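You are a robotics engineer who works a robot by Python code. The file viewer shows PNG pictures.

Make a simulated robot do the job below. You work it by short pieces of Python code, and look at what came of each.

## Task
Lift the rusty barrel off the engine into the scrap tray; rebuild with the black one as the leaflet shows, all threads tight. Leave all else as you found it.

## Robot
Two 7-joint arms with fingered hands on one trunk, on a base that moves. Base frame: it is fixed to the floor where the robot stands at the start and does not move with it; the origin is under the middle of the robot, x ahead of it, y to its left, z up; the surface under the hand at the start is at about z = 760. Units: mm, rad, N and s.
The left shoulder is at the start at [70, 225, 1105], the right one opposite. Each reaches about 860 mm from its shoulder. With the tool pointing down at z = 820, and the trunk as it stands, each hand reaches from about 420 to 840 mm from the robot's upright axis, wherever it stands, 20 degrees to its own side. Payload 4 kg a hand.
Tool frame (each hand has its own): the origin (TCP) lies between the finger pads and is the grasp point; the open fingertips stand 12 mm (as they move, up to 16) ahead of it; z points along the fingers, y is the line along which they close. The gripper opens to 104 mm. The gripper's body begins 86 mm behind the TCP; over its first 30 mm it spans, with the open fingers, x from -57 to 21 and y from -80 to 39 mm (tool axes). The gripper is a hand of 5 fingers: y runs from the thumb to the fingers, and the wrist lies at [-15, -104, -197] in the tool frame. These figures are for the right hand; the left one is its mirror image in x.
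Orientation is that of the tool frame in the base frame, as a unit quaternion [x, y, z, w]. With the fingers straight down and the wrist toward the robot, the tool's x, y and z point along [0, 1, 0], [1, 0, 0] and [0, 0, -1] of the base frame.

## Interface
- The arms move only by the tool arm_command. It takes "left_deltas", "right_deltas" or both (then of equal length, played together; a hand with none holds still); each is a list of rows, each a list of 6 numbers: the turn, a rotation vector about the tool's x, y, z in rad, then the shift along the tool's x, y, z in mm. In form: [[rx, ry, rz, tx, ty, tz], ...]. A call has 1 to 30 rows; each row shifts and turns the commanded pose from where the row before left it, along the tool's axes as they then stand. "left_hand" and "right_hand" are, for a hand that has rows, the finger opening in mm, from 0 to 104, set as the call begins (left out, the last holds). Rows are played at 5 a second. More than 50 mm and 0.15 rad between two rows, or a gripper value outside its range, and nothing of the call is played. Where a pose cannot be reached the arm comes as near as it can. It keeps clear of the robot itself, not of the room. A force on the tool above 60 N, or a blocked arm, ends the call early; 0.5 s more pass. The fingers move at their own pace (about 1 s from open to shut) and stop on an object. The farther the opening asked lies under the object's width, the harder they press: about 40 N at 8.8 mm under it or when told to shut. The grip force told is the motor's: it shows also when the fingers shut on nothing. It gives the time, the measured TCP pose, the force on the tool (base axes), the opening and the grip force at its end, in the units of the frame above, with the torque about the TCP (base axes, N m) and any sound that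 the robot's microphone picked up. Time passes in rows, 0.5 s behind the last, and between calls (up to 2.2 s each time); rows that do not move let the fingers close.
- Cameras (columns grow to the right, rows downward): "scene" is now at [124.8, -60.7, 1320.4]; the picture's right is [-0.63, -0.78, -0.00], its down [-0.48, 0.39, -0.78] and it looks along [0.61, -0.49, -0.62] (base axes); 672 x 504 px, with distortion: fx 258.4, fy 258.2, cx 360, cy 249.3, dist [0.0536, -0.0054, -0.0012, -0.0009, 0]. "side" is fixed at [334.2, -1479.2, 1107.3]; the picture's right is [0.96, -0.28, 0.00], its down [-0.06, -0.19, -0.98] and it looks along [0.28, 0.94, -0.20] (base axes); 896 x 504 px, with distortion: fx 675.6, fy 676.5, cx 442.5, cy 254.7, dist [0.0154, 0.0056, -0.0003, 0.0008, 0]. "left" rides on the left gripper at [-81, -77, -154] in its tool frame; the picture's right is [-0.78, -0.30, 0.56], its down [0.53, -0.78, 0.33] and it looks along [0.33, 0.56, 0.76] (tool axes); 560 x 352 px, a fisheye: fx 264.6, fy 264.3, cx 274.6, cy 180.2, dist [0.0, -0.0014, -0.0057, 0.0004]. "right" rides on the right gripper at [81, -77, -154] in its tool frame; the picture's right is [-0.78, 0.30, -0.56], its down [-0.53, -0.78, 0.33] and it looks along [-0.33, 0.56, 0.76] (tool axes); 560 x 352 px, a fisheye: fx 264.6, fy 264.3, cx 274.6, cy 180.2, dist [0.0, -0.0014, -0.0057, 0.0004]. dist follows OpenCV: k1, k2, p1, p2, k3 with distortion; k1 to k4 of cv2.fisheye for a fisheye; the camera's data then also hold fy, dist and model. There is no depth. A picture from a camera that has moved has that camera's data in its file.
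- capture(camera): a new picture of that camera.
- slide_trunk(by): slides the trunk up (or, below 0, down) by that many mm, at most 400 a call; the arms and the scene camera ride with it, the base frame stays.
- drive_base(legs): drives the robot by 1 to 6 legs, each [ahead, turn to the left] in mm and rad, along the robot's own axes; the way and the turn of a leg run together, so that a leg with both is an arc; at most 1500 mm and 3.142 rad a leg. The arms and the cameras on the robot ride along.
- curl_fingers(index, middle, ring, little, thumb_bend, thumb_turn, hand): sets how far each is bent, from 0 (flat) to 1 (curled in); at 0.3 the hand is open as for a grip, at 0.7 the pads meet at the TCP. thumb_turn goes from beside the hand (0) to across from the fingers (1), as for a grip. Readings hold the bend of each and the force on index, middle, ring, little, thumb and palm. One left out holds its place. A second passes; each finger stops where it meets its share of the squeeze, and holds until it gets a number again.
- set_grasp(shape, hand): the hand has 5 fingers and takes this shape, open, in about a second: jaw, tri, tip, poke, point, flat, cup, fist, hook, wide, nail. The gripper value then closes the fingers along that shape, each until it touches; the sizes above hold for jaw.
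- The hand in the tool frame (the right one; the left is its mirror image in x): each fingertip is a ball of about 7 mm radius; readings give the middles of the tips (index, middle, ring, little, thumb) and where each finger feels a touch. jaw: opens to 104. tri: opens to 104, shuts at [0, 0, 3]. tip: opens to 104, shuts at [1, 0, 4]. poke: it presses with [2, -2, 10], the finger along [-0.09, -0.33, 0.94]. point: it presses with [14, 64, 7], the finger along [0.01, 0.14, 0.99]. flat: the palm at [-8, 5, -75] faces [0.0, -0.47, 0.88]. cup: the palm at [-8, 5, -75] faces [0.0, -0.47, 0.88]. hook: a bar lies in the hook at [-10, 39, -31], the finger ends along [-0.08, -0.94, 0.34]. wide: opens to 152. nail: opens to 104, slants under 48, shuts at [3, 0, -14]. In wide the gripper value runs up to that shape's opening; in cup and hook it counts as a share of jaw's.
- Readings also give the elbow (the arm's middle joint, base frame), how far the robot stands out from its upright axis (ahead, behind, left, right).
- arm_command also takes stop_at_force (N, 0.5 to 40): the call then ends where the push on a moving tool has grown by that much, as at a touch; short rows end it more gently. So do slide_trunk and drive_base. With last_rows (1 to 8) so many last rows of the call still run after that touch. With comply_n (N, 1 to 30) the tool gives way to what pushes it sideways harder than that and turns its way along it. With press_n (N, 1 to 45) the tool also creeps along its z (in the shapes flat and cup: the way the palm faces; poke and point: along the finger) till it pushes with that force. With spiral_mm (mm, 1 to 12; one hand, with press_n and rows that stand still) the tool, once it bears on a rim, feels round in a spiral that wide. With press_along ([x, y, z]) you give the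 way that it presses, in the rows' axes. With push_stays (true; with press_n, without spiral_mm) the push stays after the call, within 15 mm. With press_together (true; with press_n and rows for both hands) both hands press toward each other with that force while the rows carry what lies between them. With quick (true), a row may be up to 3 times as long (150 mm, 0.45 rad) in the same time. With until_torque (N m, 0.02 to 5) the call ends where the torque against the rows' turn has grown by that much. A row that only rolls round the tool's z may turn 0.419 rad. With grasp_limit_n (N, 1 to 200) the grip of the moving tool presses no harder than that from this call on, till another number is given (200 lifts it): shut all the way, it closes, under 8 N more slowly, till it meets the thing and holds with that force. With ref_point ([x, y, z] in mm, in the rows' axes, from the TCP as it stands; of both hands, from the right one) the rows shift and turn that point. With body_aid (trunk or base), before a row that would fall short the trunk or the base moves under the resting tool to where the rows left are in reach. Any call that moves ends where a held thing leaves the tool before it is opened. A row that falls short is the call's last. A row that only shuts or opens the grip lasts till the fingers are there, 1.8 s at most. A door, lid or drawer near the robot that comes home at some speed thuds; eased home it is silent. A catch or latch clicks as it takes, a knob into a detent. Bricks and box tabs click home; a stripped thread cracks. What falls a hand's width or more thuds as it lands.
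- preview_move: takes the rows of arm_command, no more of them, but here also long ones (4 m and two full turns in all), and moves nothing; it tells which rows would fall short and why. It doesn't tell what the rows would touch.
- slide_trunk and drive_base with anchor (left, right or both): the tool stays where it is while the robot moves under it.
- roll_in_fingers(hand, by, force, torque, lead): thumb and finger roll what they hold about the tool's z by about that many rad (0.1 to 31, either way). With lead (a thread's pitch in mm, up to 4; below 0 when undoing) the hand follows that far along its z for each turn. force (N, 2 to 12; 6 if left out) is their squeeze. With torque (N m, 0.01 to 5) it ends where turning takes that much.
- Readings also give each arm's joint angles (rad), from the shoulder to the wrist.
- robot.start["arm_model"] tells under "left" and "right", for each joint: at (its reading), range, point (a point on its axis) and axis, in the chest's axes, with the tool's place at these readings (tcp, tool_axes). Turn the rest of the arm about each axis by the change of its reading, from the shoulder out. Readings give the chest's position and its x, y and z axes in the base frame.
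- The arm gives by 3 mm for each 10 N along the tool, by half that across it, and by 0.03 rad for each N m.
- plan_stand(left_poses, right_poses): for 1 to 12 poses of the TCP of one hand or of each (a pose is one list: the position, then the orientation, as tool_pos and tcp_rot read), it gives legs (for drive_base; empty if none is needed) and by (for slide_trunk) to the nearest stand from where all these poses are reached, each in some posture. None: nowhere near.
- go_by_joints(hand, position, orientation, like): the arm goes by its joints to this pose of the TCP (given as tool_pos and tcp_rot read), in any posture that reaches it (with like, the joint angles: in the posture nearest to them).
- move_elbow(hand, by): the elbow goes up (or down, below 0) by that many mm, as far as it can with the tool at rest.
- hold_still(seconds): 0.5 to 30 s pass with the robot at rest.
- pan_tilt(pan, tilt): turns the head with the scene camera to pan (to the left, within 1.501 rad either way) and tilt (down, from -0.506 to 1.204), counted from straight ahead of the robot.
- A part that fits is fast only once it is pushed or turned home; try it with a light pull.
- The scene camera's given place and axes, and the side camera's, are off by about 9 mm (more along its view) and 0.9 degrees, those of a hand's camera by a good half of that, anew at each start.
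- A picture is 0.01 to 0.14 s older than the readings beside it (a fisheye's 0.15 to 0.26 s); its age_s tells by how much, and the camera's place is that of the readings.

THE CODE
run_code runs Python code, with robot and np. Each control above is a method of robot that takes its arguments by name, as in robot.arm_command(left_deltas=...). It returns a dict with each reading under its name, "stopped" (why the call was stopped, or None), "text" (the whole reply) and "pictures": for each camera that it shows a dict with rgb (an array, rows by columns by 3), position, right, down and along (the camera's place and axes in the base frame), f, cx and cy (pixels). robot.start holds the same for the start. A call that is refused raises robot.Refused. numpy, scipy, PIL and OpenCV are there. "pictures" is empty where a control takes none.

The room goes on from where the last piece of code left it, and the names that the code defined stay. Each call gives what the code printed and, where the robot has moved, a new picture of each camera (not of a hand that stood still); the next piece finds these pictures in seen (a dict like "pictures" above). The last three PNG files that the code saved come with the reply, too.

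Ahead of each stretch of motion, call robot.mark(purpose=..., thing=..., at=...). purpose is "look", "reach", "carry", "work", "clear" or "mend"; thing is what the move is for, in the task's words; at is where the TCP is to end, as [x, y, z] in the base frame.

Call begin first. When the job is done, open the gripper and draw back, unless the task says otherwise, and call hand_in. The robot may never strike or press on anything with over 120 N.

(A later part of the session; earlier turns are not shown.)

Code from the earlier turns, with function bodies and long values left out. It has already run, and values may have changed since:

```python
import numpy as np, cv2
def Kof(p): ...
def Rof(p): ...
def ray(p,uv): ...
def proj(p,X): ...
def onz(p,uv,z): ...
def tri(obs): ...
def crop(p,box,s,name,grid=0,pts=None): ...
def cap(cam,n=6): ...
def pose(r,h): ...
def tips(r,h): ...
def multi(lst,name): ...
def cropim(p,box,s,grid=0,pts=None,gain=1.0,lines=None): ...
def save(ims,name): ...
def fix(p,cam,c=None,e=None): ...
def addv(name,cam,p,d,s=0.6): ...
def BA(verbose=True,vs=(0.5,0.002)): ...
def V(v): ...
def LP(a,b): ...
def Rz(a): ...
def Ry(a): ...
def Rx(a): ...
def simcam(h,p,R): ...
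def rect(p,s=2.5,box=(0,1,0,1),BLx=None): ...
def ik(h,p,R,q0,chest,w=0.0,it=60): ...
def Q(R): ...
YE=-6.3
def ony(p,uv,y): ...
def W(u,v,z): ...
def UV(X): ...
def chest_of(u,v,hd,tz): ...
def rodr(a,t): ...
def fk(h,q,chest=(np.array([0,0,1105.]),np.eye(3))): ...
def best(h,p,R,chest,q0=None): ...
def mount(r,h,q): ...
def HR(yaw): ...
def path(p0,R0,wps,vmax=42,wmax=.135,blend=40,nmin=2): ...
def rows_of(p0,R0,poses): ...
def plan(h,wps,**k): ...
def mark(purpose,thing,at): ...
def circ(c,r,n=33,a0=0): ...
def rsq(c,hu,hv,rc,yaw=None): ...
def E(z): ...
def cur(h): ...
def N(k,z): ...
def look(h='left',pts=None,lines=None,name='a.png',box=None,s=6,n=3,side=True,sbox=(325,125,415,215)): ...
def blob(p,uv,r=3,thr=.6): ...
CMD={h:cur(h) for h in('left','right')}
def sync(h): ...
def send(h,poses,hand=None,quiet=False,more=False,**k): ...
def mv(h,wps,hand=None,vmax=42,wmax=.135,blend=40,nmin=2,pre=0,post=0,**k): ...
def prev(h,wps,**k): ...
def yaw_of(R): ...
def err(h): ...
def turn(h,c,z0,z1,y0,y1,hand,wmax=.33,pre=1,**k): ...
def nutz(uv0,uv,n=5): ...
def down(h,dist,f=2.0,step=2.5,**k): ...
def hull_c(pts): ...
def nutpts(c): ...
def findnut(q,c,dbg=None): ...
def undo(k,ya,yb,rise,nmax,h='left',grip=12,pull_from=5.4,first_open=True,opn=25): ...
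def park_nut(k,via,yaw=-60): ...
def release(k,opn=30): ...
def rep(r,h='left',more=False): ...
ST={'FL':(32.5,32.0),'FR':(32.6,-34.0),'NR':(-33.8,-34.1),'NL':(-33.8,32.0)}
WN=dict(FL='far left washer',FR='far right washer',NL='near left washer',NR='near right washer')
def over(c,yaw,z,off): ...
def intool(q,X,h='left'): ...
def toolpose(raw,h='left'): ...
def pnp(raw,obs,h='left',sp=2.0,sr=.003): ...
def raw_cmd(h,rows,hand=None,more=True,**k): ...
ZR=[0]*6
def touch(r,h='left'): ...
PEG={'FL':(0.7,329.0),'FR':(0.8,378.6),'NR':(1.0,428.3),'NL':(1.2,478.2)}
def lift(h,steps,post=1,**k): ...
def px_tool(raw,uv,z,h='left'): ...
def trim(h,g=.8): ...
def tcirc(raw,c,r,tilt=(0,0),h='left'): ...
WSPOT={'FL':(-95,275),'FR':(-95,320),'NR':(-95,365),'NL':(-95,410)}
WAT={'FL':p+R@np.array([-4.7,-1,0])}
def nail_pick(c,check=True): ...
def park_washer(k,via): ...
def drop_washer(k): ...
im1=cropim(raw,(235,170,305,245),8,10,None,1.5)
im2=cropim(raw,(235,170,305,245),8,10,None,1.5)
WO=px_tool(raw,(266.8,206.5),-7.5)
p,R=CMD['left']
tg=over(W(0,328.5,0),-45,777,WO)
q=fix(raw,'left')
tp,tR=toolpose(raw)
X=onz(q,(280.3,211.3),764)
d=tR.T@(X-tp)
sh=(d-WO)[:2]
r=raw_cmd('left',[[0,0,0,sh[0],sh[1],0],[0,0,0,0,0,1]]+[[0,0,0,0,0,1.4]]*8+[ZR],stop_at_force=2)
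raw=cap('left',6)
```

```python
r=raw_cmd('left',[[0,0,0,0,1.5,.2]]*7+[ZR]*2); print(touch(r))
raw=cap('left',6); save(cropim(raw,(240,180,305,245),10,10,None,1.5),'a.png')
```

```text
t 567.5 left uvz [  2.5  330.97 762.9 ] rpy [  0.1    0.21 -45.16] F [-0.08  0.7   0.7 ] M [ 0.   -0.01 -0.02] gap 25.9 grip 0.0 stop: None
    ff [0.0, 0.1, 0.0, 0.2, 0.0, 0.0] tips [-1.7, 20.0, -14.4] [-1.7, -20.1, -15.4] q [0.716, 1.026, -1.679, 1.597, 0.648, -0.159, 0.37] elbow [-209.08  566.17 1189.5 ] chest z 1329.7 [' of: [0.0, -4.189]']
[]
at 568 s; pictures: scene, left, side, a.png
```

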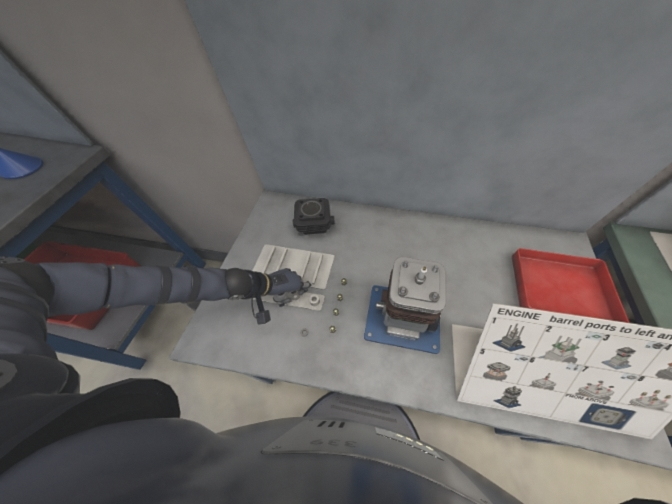

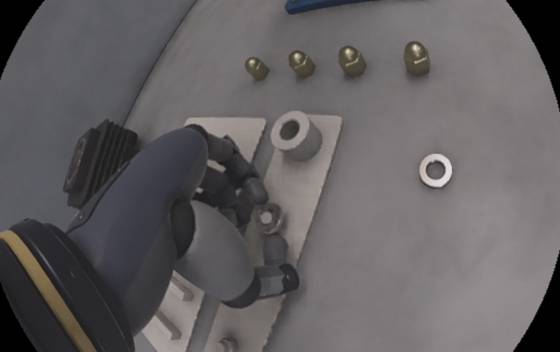

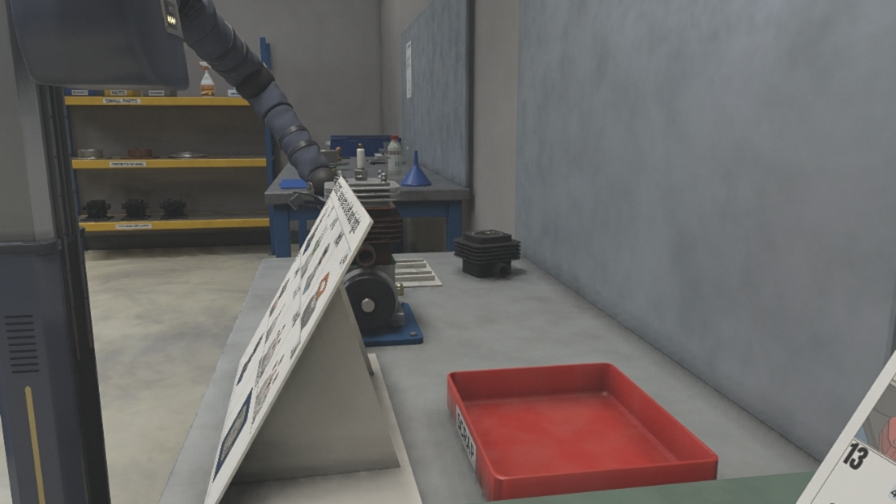

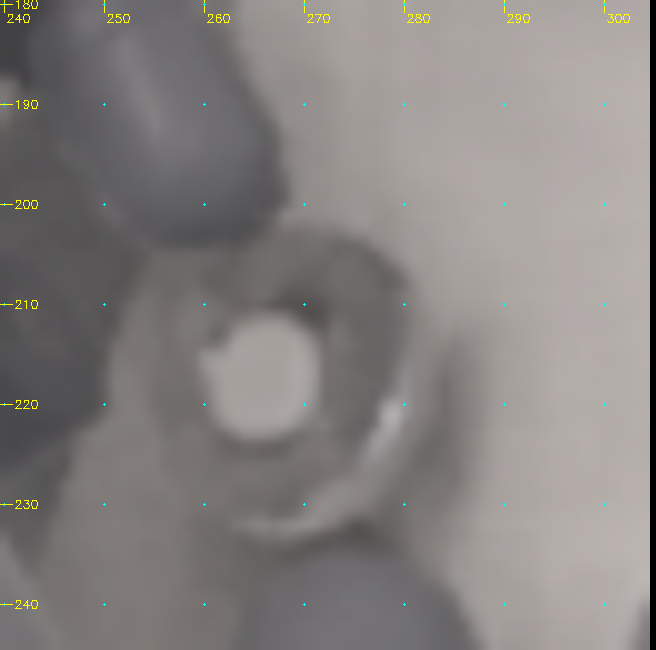

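```python
WAT['FR']=W(0.9,328.8,774)
def overR(c,R,z,off): return np.r_[np.array(c)[:2]-(R@off)[:2],z],R
NOFF=np.array([-2.7,-.3,-7.5])
trim('left'); p,R=CMD['left']; k='NR'
mark('clear',WN['FR'],p+[0,0,40]); r=send('left',[(p+[0,0,6],R),(p+[0,0,20],R)],quiet=True); p,R=CMD['left']
mark('reach',WN[k],W(*ST[k],999))
tg=overR(W(*ST[k],0),HR(-88)@Rx(-4),1005,NOFF)
wps=[(p+[0,0,110],R),(W(-60,150,1075),HR(-75)),(W(-50,-30,1085),tg[1]),(np.r_[tg[0][:2],1050],tg[1]),(np.r_[tg[0][:2],1025],tg[1])]
r=mv('left',wps,hand=24,blend=30)
r=mv('left',[tg],vmax=6,post=2,stop_at_force=3,more=True); print(err('left'))
q=look(box=(220,170,330,310),s=5,sbox=(310,130,400,200),lines=[circ(W(*ST[k],1008.5),10.3)])
```

```text
t 572.5 left uvz [ -30.69  -35.39 1026.2 ] rpy [ -0.5   -3.64 -87.93] F [ 0.41 -0.96 -0.3 ] M [0.01 0.   0.03] gap 25.9 grip 0.0 stop: None
t 574.1 left uvz [ -31.25  -37.66 1003.1 ] rpy [ -0.5   -3.64 -87.93] F [ 0.34 -0.36 -1.1 ] M [0.02 0.   0.04] gap 25.9 grip 0.1 stop: None
    ff [0.0, 0.1, 0.0, 0.1, 0.0, 0.0] tips [-1.7, 20.0, -14.4] [-1.7, -20.1, -15.4] q [1.25, 0.358, -1.655, 1.897, 1.18, -0.777, 0.065] elbow [ -33.32  389.39 1224.7 ] chest z 1327.7 ['f: [3.142, -2.618]']
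[-0.3  -3.08 -0.95]
at 574 s; pictures: scene, left, side, a.png
```

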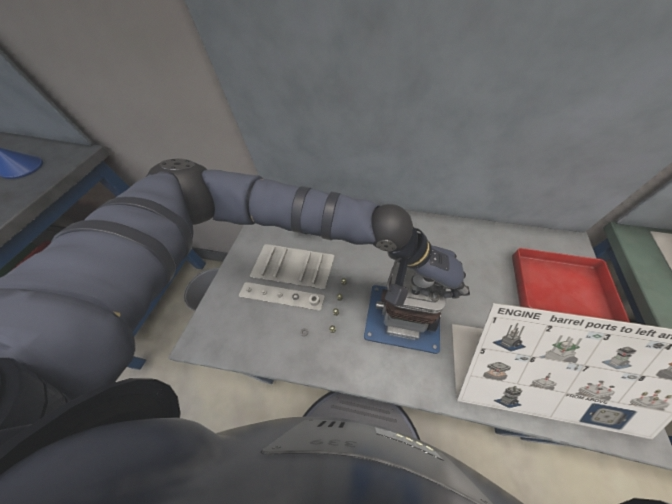

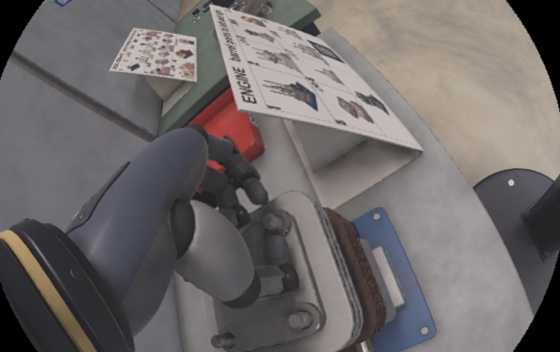

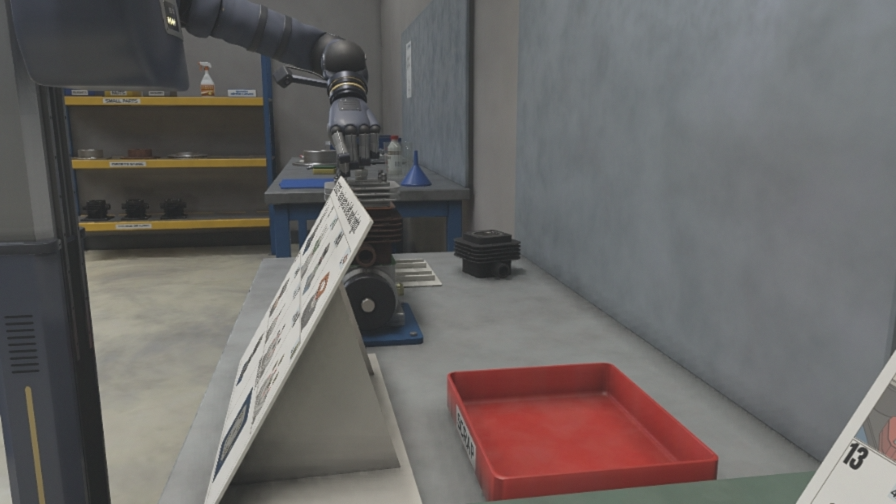

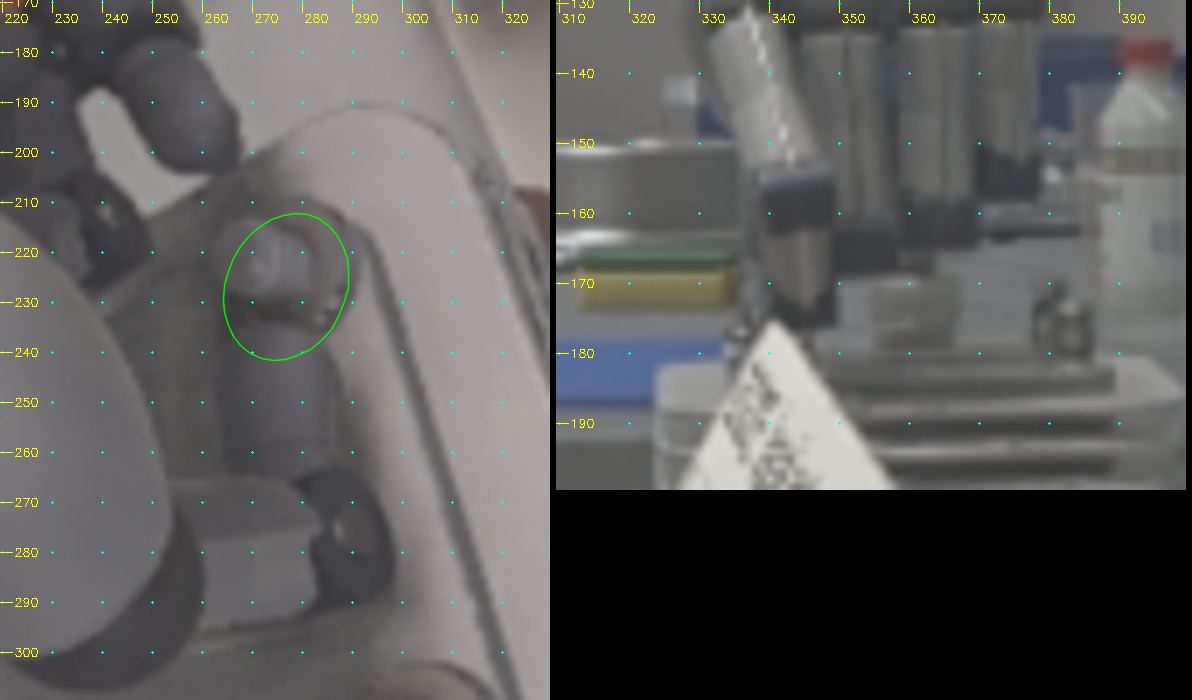

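```python
raw=cap('left',2); w=px_tool(raw,(277,225.5),-5.0); print(w)
def nail_pick(d,shut=12,lim=4,dz=1.5):
    assert np.hypot(*d[:2])<4.5
    r=raw_cmd('left',[[0,0,0,d[0],d[1],dz]]+[ZR]*4,press_n=2.5,more=False); print(r['left_finger forces'],touch(r))
    if r['left_ft_force'][2]<1.2:
        r=raw_cmd('left',[ZR]*3,press_n=2.5,more=False); print(touch(r))
    r=raw_cmd('left',[ZR]*3,hand=shut,grasp_limit_n=lim,press_n=2,more=False); print(r['left_finger forces'],touch(r))
    return r
r=nail_pick(w-NOFF,dz=.5)
q=look(box=(235,180,315,260),s=8,side=False)
```

```text
[-3.6 -3.9 -5. ]
t 575.6 left uvz [-32.08 -33.73 999.8 ] rpy [ -0.38  -3.53 -87.7 ] F [-0.17  0.59  4.6 ] M [ 0.09 -0.02  0.02] gap 25.5 grip 0.0 stop: None
[0.1, 0.0, 0.0, 0.0, 4.8, 0.0] ['left_touch: [-, -, -, -, [1.2, -22.1, -8.3]]']
t 577.6 left uvz [ -31.51  -33.46 1000.5 ] rpy [ -0.61  -3.63 -87.81] F [ 1.46 -1.35  1.1 ] M [0.02 0.03 0.02] gap 14.6 grip 3.7 stop: None
[4.9, 0.1, 0.1, 0.0, 3.1, 0.1] ['left_touch: [[-1.7, 10.4, -7.9], -, -, -, [-2.4, -10.5, -7.7]]']
at 578 s; pictures: scene, left, side, a.png
```

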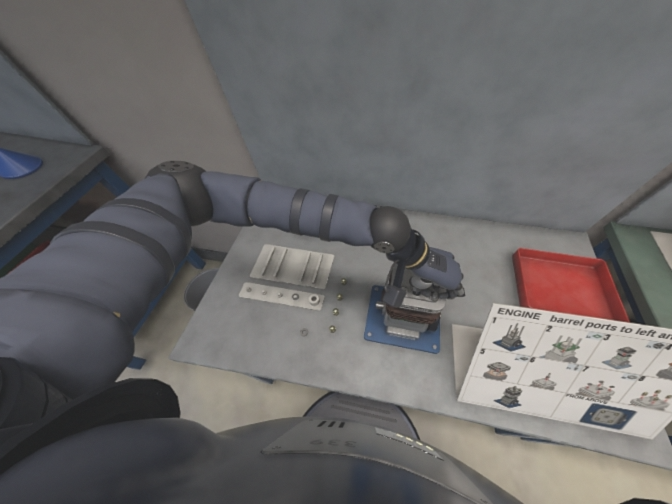

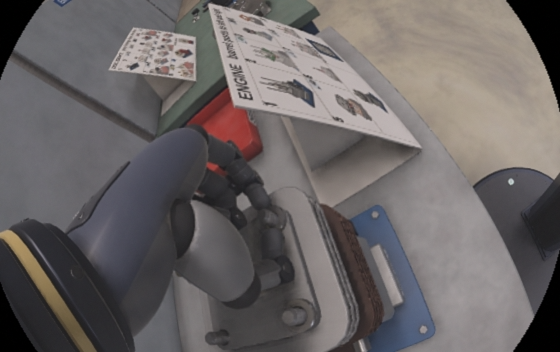

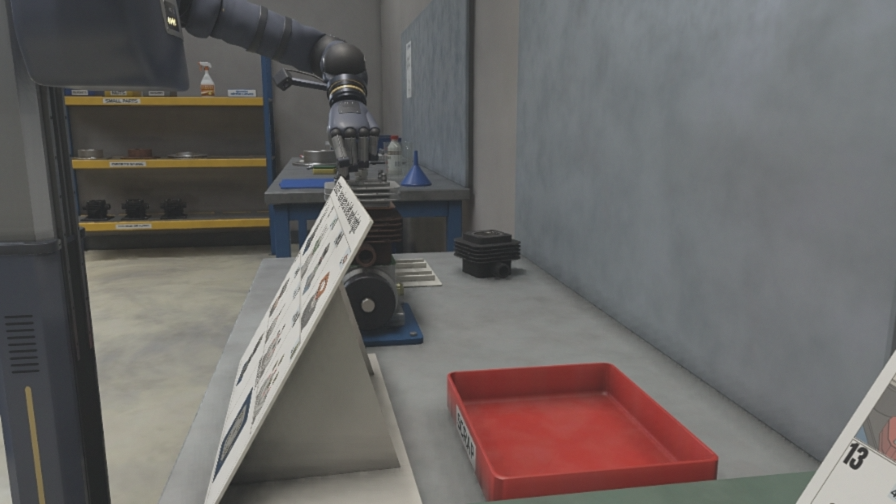

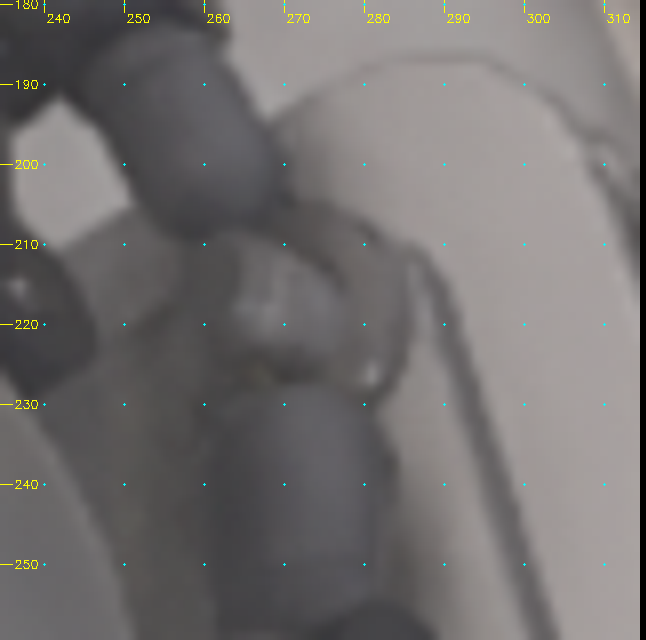

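```python
WSPOT['NR']=(-95,320); WSPOT['NL']=(-95,365)
mark('carry',WN[k],W(*WSPOT[k],753))
r=lift('left',[3,6,8,8,8],post=0); print(r['left_finger forces'],touch(r))
raw=cap('left',2); ims=[cropim(raw,(235,180,320,260),5,10,None,1.4)]
if min(r['left_finger forces'][0],r['left_finger forces'][4])>.7:
    r=park_washer(k,[(W(-70,150,1070),HR(-65))])
    if r['left_tool_pos'][2]<757:
        r=drop_washer(k); print(r['left_finger forces'])
    raw=cap('left',2); ims.append(cropim(raw,(235,140,345,260),5,10,None,1.4))
save(ims,'a.png')
```

```text
t 579.0 left uvz [ -31.76  -32.08 1032.7 ] rpy [ -0.37  -3.53 -87.93] F [0.97 0.31 0.6 ] M [-0.02 -0.    0.  ] gap 14.1 grip 3.6 stop: None
[4.2, 0.0, 0.0, 0.0, 4.1, 0.0] ['left_touch: [[-2.2, 10.0, -6.5], -, -, -, [-1.3, -10.5, -8.2]]']
t 582.9 left uvz [-92.   321.24 758.  ] rpy [  0.    0.  -44.8] F [ 0.33 -0.27 -1.2 ] M [ 0.   -0.01  0.01] gap 14.0 grip 4.2 stop: None
t 584.1 left uvz [-92.16 321.83 755.5 ] rpy [  0.1   -0.05 -44.8 ] F [-0.29 -0.13  0.5 ] M [-0.01  0.02  0.02] gap 14.2 grip 3.4 stop: stopped in row 4 (left hand): the force on the tool changed by as much as was asked; the commanded pose now li
['left_touch: [[-1.8, 10.7, -8.7], -, -, -, [-2.2, -9.9, -7.7]]']
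t 585.7 left uvz [-92.84 322.46 766.4 ] rpy [  0.1   -0.05 -44.8 ] F [-0.41 -0.85  0.5 ] M [ 0.01 -0.01 -0.02] gap 25.4 grip 0.0 stop: None
[0.0, 0.0, 0.1, 0.0, 0.0, 0.1]
at 586 s; pictures: scene, left, side, a.png
```

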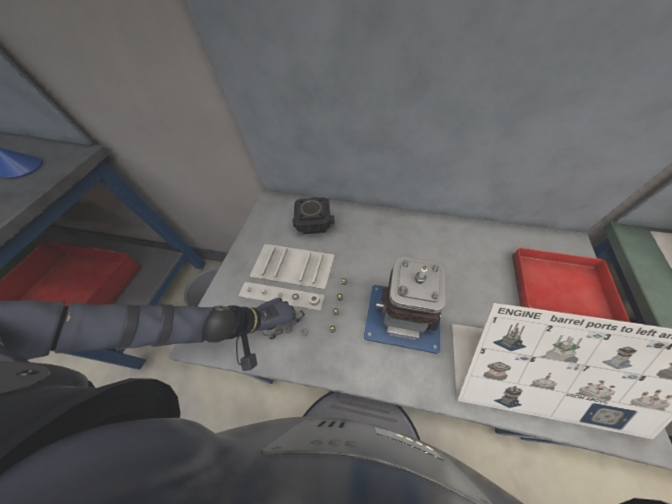

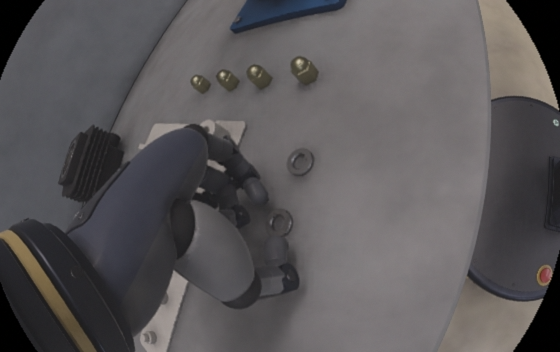

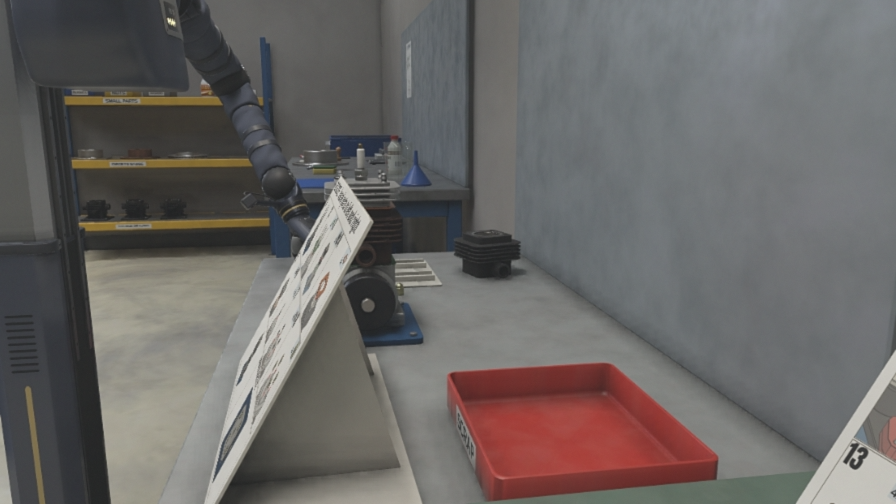

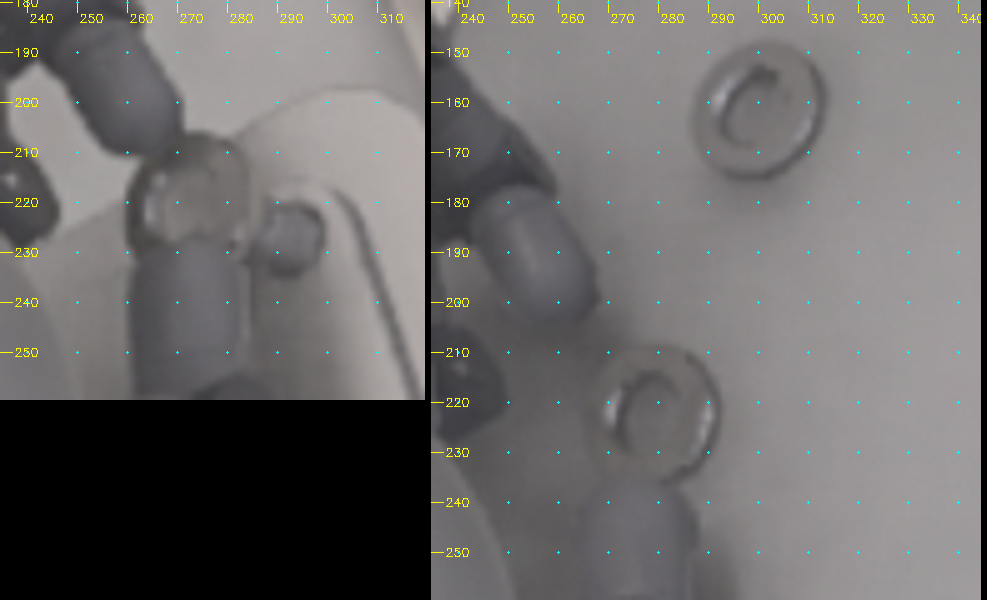

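```python
p,R=CMD['left']; k='NL'
mark('reach',WN[k],W(*ST[k],999))
tg=overR(W(*ST[k],0),HR(-178)@Rx(-4),1005.5,NOFF)
wps=[(p+[0,0,110],R),(W(-55,170,1060),HR(-125)),(W(-40,45,1080),tg[1]),(np.r_[tg[0][:2],1045],tg[1]),(np.r_[tg[0][:2],1025],tg[1])]
r=mv('left',wps,hand=24,blend=30); trim('left',.5)
r=mv('left',[tg],vmax=6,post=2,stop_at_force=3,more=True); print(err('left'))
q=look(box=(230,180,320,270),s=7,side=False,lines=[circ(W(*ST[k],1008.5),10.3)])
raw=cap('left',1); tp,tR=toolpose(raw); print(tR.T@(W(*ST[k],1008.5)-tp),proj(q,W(*ST[k],1008.5)))
```

```text
t 590.8 left uvz [ -35.02   31.14 1024.9 ] rpy [  -0.52   -3.78 -177.82] F [-0.32  0.17  0.2 ] M [ 0.01 -0.01  0.02] gap 24.6 grip 0.0 stop: None
t 592.3 left uvz [ -34.79   29.05 1004.4 ] rpy [  -0.44   -3.7  -177.82] F [ 0.01 -0.1   0.2 ] M [0. 0. 0.] gap 24.6 grip 0.0 stop: None
    ff [0.1, 0.1, 0.0, 0.0, 0.1, 0.0] tips [-1.2, 20.2, -12.6] [-2.7, -20.4, -15.4] q [1.407, 0.099, -1.758, 1.379, 2.138, -1.534, -1.88] elbow [ -10.79  303.75 1267.4 ] chest z 1325.6 ['f: [1.571, -1.396]']
[-0.15  0.15 -1.44]
[-2.01 -0.6  -4.88] [273.78 222.48]
at 592 s; pictures: scene, left, side, a.png
```

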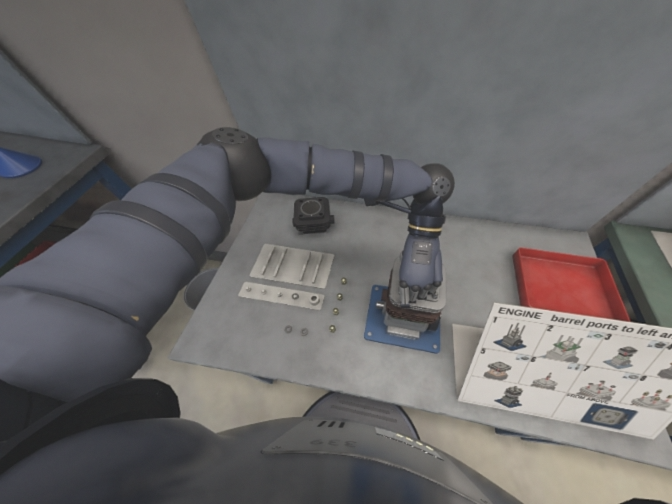

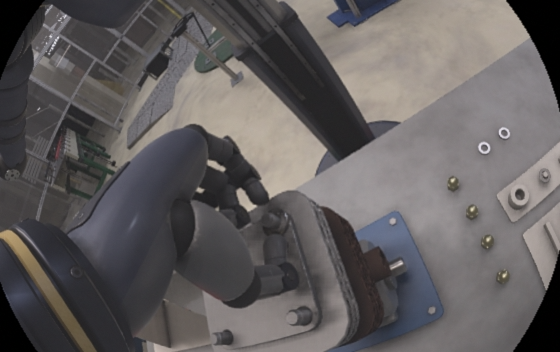

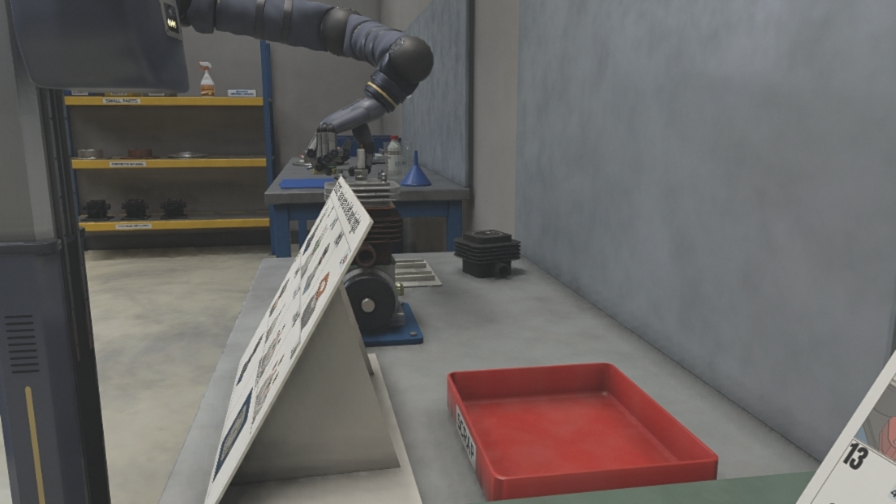

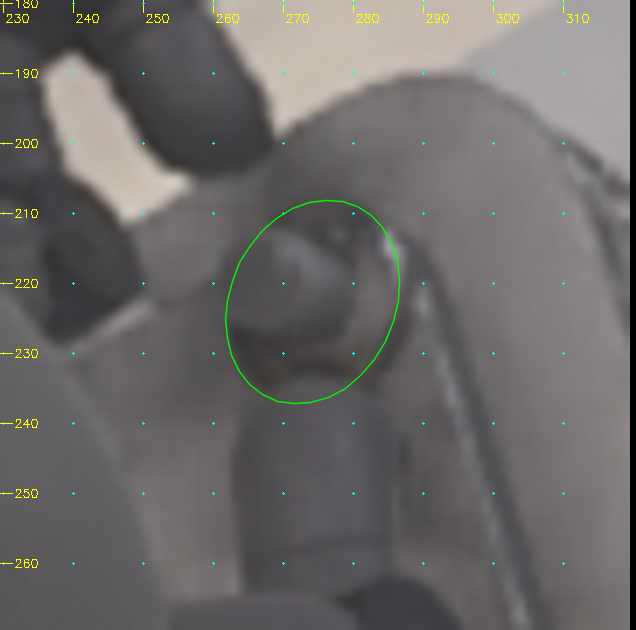

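```python
r=nail_pick(np.array([-2.5,-.8,0])-NOFF,dz=1)
mark('carry',WN[k],W(*WSPOT[k],753))
r=lift('left',[3,6,8,8,8],post=0); print(r['left_finger forces'],touch(r))
raw=cap('left',2); ims=[cropim(raw,(235,180,320,260),5,10,None,1.4)]
if min(r['left_finger forces'][0],r['left_finger forces'][4])>.7:
    r=park_washer(k,[(W(-60,190,1050),HR(-110))])
    if r['left_tool_pos'][2]<757:
        r=drop_washer(k); print(r['left_finger forces'])
    raw=cap('left',2); ims.append(cropim(raw,(235,140,345,260),5,10,None,1.4))
save(ims,'a.png')
```

```text
t 593.6 left uvz [ -34.85   27.74 1000.  ] rpy [  -0.44   -3.7  -177.82] F [ 0.36 -0.56  0.6 ] M [ 0.   -0.03 -0.01] gap 24.6 grip 0.1 stop: None
[0.0, 0.0, 0.0, 0.0, 1.5, 0.0] ['left_touch: [-, -, -, -, [0.4, -22.7, -7.2]]']
t 594.4 left uvz [-34.76  27.85 999.8 ] rpy [  -0.44   -3.7  -177.82] F [-0.64  1.24  2.5 ] M [-0.   -0.05  0.03] gap 24.1 grip 0.0 stop: None
['left_touch: [-, -, -, -, [0.6, -20.8, -6.3]]']
t 596.2 left uvz [-35.12  27.51 999.5 ] rpy [  -0.44   -3.7  -177.82] F [-1.05 -1.42  2.  ] M [ 0.02  0.   -0.01] gap 14.1 grip 3.9 stop: None
[5.3, 0.0, 0.1, 0.1, 4.7, 0.1] ['left_touch: [[-2.6, 9.8, -7.7], -, -, -, [-1.8, -11.6, -8.5]]']
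t 597.7 left uvz [ -33.7    29.17 1033.4 ] rpy [  -0.51   -3.62 -177.9 ] F [-0.18  0.68 -0.7 ] M [-0.03  0.05 -0.01] gap 14.0 grip 3.6 stop: None
[3.8, 0.1, 0.0, 0.0, 3.8, 0.0] ['left_touch: [[-2.4, 10.7, -6.3], -, -, -, [-1.5, -11.3, -7.4]]']
t 602.7 left uvz [-89.62 365.27 757.3 ] rpy [ -0.15  -0.05 -45.27] F [ 0.42 -0.15 -0.1 ] M [ 0.03 -0.01  0.  ] gap 13.9 grip 4.3 stop: None
t 604.2 left uvz [-90.53 368.08 754.6 ] rpy [ -0.1    0.05 -45.27] F [-0.46  0.55  0.6 ] M [-0.    0.02  0.04] gap 14.0 grip 4.0 stop: stopped in row 5 (left hand): the force on the tool changed by as much as was asked; the commanded pose now li
['left_touch: [[-2.2, 10.0, -7.3], -, -, -, [-1.5, -11.3, -8.1]]']
t 605.8 left uvz [-90.95 365.52 764.8 ] rpy [ -0.1    0.05 -45.27] F [-0.39 -0.14 -0.3 ] M [-0.    0.02  0.01] gap 24.7 grip 0.0 stop: None
[0.0, 0.0, 0.1, 0.1, 0.0, 0.1]
at 606 s; pictures: scene, left, side, a.png
```

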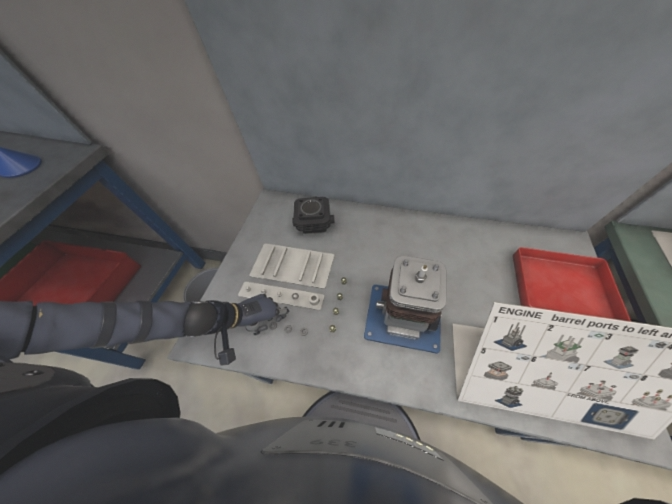

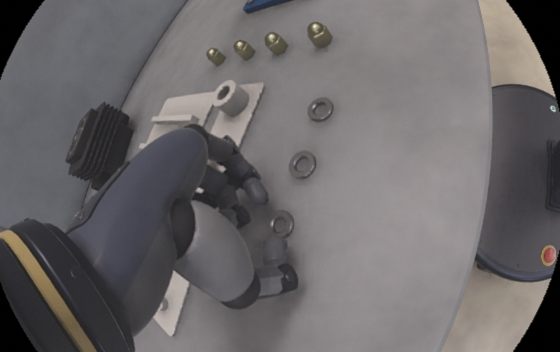

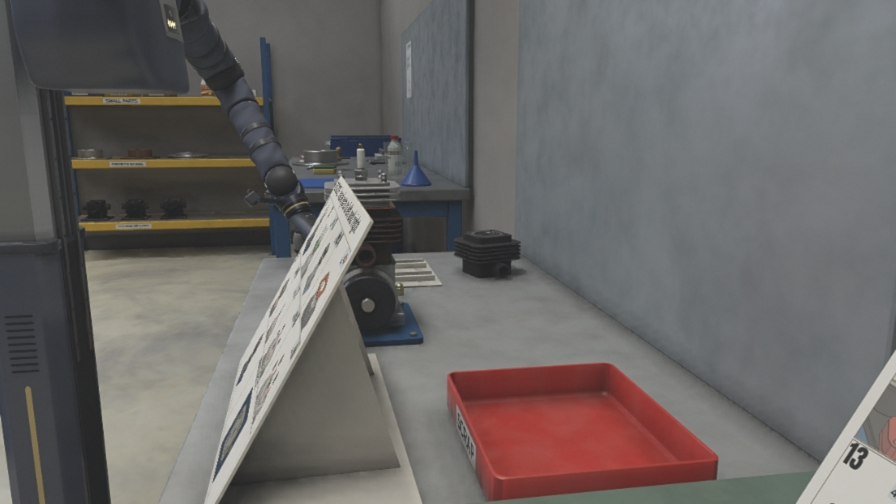

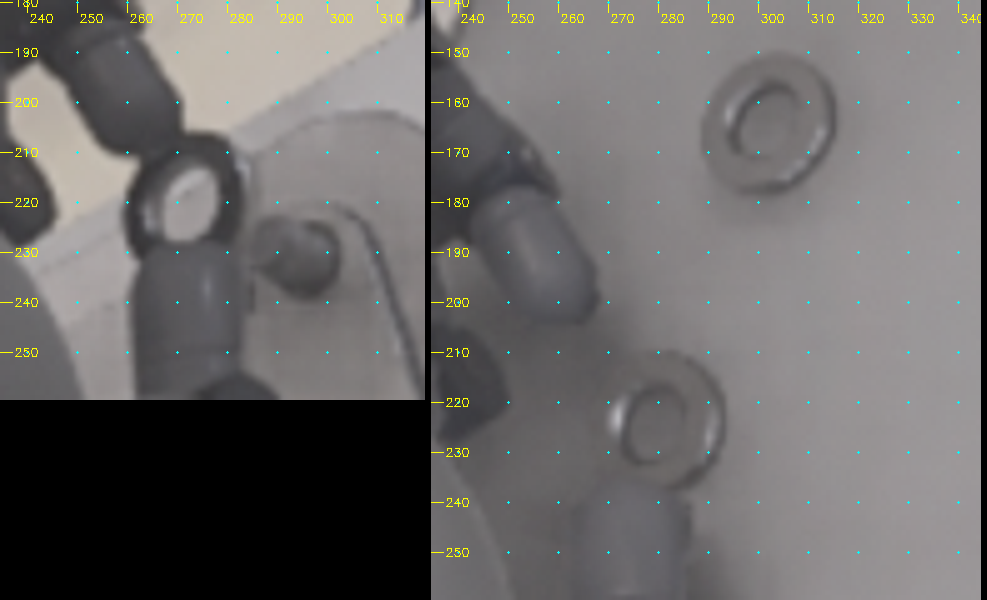

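```python
EC=W(-0.6,-1.0,0)
p,R=CMD['left']; mark('reach','cylinder head',np.r_[EC[:2],1022])
r=mv('left',[(p+[0,0,120],R),(W(-30,160,1095),HR(-55)),(np.r_[EC[:2],1105],HR(-60))],blend=50)
r=rep(robot.set_grasp(shape='tri',hand='left')); print(r['left_fingertips'])
r=mv('left',[(np.r_[EC[:2],1050],HR(-60))],hand=40,vmax=14,post=2,more=True); print(err('left'),r['left_fingertips'])
q=look(box=(225,150,400,300),s=5,sbox=(315,120,410,275),lines=[circ(np.r_[EC[:2],1025],12,7,YE+30)]+[circ(W(*ST[k],1019.5),3.8) for k in ST])
A8=cap('left',6); D8=cap('side',8)
```

```text
t 609.4 left uvz [  -1.2    -0.04 1104.7 ] rpy [ -0.07   0.14 -60.16] F [ 0.34 -0.36 -0.3 ] M [-0.    0.01  0.02] gap 24.8 grip 0.0 stop: None
t 610.3 left uvz [  -1.14    0.37 1104.6 ] rpy [ -0.14  -0.07 -60.16] F [1.06 0.42 0.4 ] M [-0.    0.02  0.03] gap 96.2 grip 0.1 stop: None
[[-7.8, 57.2, 3.7], [8.5, 55.2, 4.0], [25.0, -6.5, -55.5], [37.4, -8.3, -62.2], [-1.6, -58.3, 2.1]]
t 612.2 left uvz [  -0.66   -1.28 1048.7 ] rpy [ -0.14  -0.07 -60.05] F [-0.08  0.7  -0.7 ] M [0.   0.   0.04] gap 40.3 grip 0.0 stop: None
    ff [0.0, 0.0, 0.0, 0.0, 0.0, 0.1] tips [-7.8, 27.4, 3.5] [0.2, -27.9, 3.0] q [1.3, 0.419, -1.559, 2.053, 0.915, -1.072, 0.688] elbow [ -37.93  407.39 1241.  ] chest z 1324.5 ['f: [3.491, -2.269]']
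[ 0.01 -0.72 -0.27] [[-7.8, 27.4, 3.5], [8.7, 27.3, 3.8], [25.0, -6.5, -55.5], [36.4, -7.8, -61.9], [0.2, -27.9, 3.0]]
at 612 s; pictures: scene, left, side, a.png
```

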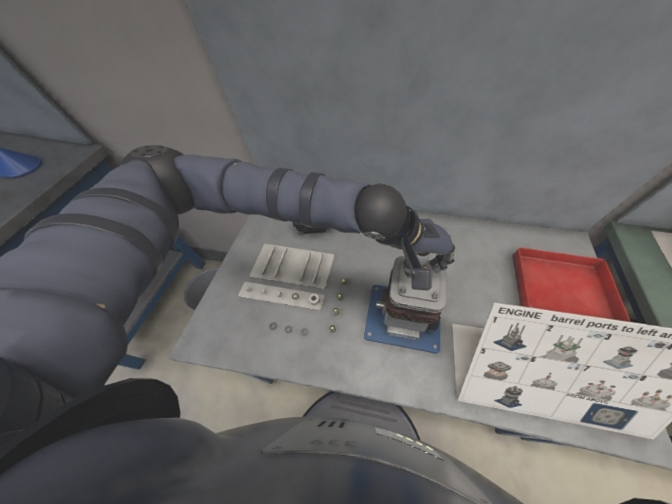

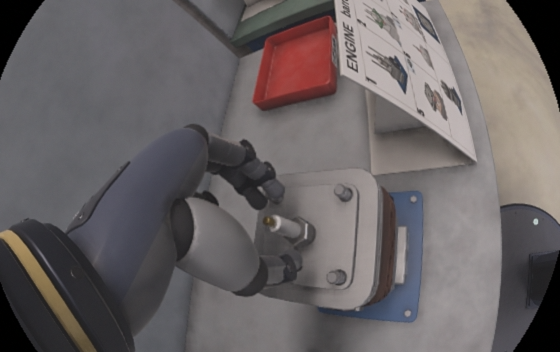

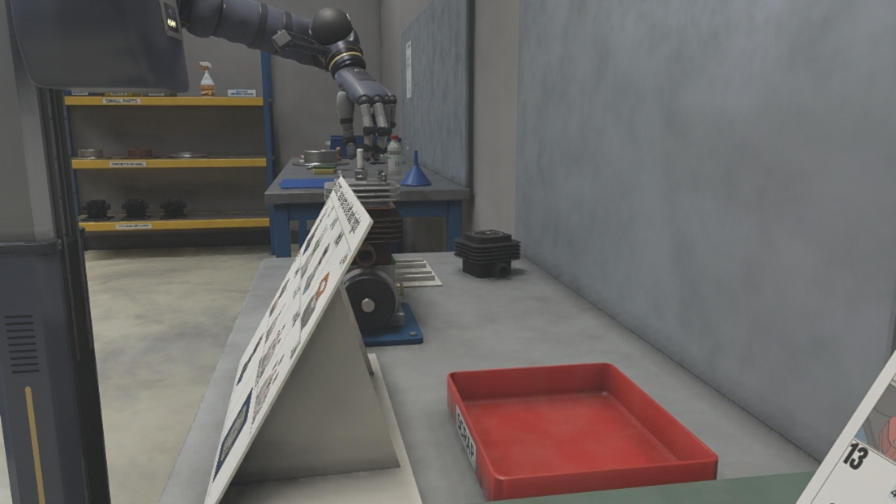

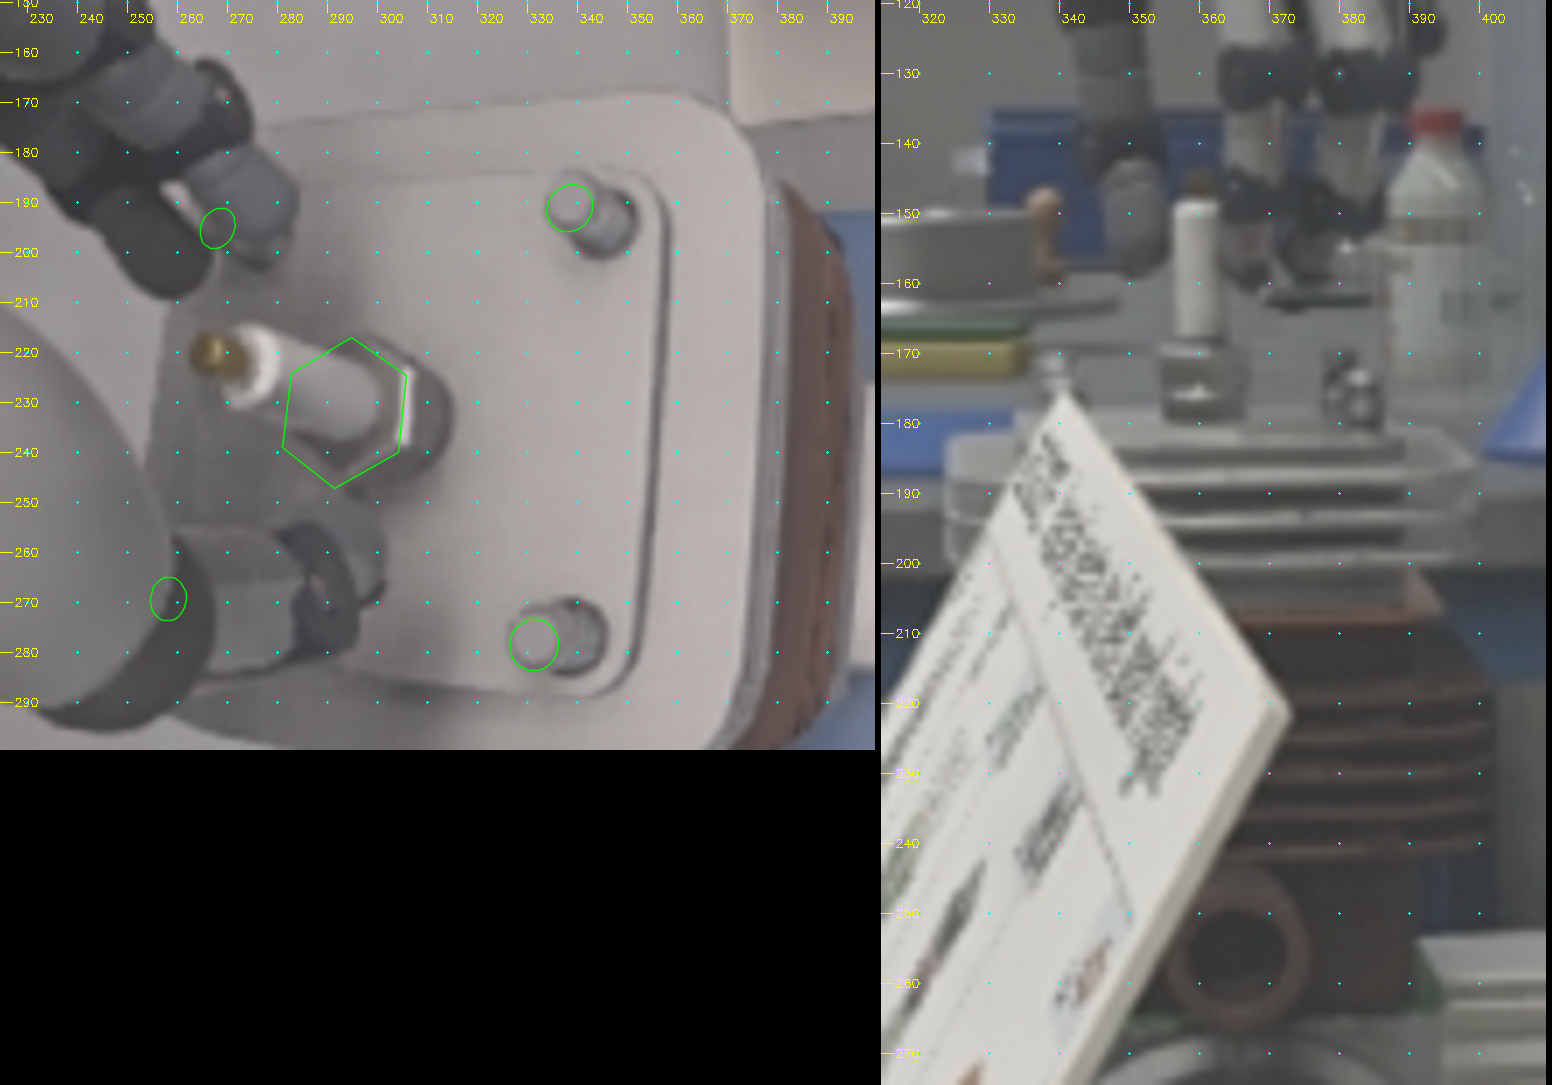

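```python
trim('left',.6)
r=mv('left',[(W(-0.6,-0.6,1022.5),HR(-60))],vmax=10)
r=send('left',[CMD['left']]*2,0,grasp_limit_n=30,more=True); print(touch(r))
G0=cap('left',4); RG0=r
mark('carry','cylinder head',W(110,305,830))
r=lift('left',[1.5,2,2.5,3,3],post=2,stop_at_force=15,more=True); print(touch(r))
q=look(box=(225,150,400,300),s=4,sbox=(315,120,410,230))
```

```text
t 613.5 left uvz [  -1.72    1.11 1022.8 ] rpy [ -0.14  -0.07 -60.05] F [ 0.09  0.11 -0.1 ] M [ 0.01 -0.01 -0.01] gap 40.3 grip 0.0 stop: None
t 615.6 left uvz [   1.05    3.33 1020.8 ] rpy [ -0.25  -0.04 -59.91] F [1.44 2.47 1.4 ] M [-0.02 -0.03  0.17] gap 12.5 grip 30.4 stop: None
    ff [15.6, 9.5, 0.1, 0.1, 26.2, 0.0] tips [-9.7, 16.8, 4.3] [-1.8, -12.1, 2.4] q [1.271, 0.426, -1.606, 2.033, 0.857, -1.026, 0.7] elbow [ -39.89  410.6  1232.2 ] chest z 1321.8 ['f: [3.491, -2.269]']
['left_touch: [[-10.8, 13.1, 4.0], [5.1, 6.7, 3.4], -, -, [-2.1, -8.5, 2.1]]']
t 617.1 left uvz [   0.63    1.68 1027.7 ] rpy [ -0.15   0.29 -59.8 ] F [  1.33   3.47 -10.9 ] M [ 0.01 -0.04  0.13] gap 12.1 grip 29.8 stop: None
    ff [15.5, 8.6, 0.0, 0.1, 24.9, 0.1] tips [-9.7, 16.8, 4.3] [-1.5, -12.8, 1.9] q [1.285, 0.421, -1.595, 2.04, 0.878, -1.045, 0.702] elbow [ -35.92  409.23 1236.9 ] chest z 1322.6 ['f: [3.491, -2.269]']
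['left_touch: [[-9.8, 13.7, 3.5], [5.0, 6.9, 2.0], -, -, [-3.1, -7.7, 2.3]]']
at 617 s; pictures: scene, left, side, a.png
```

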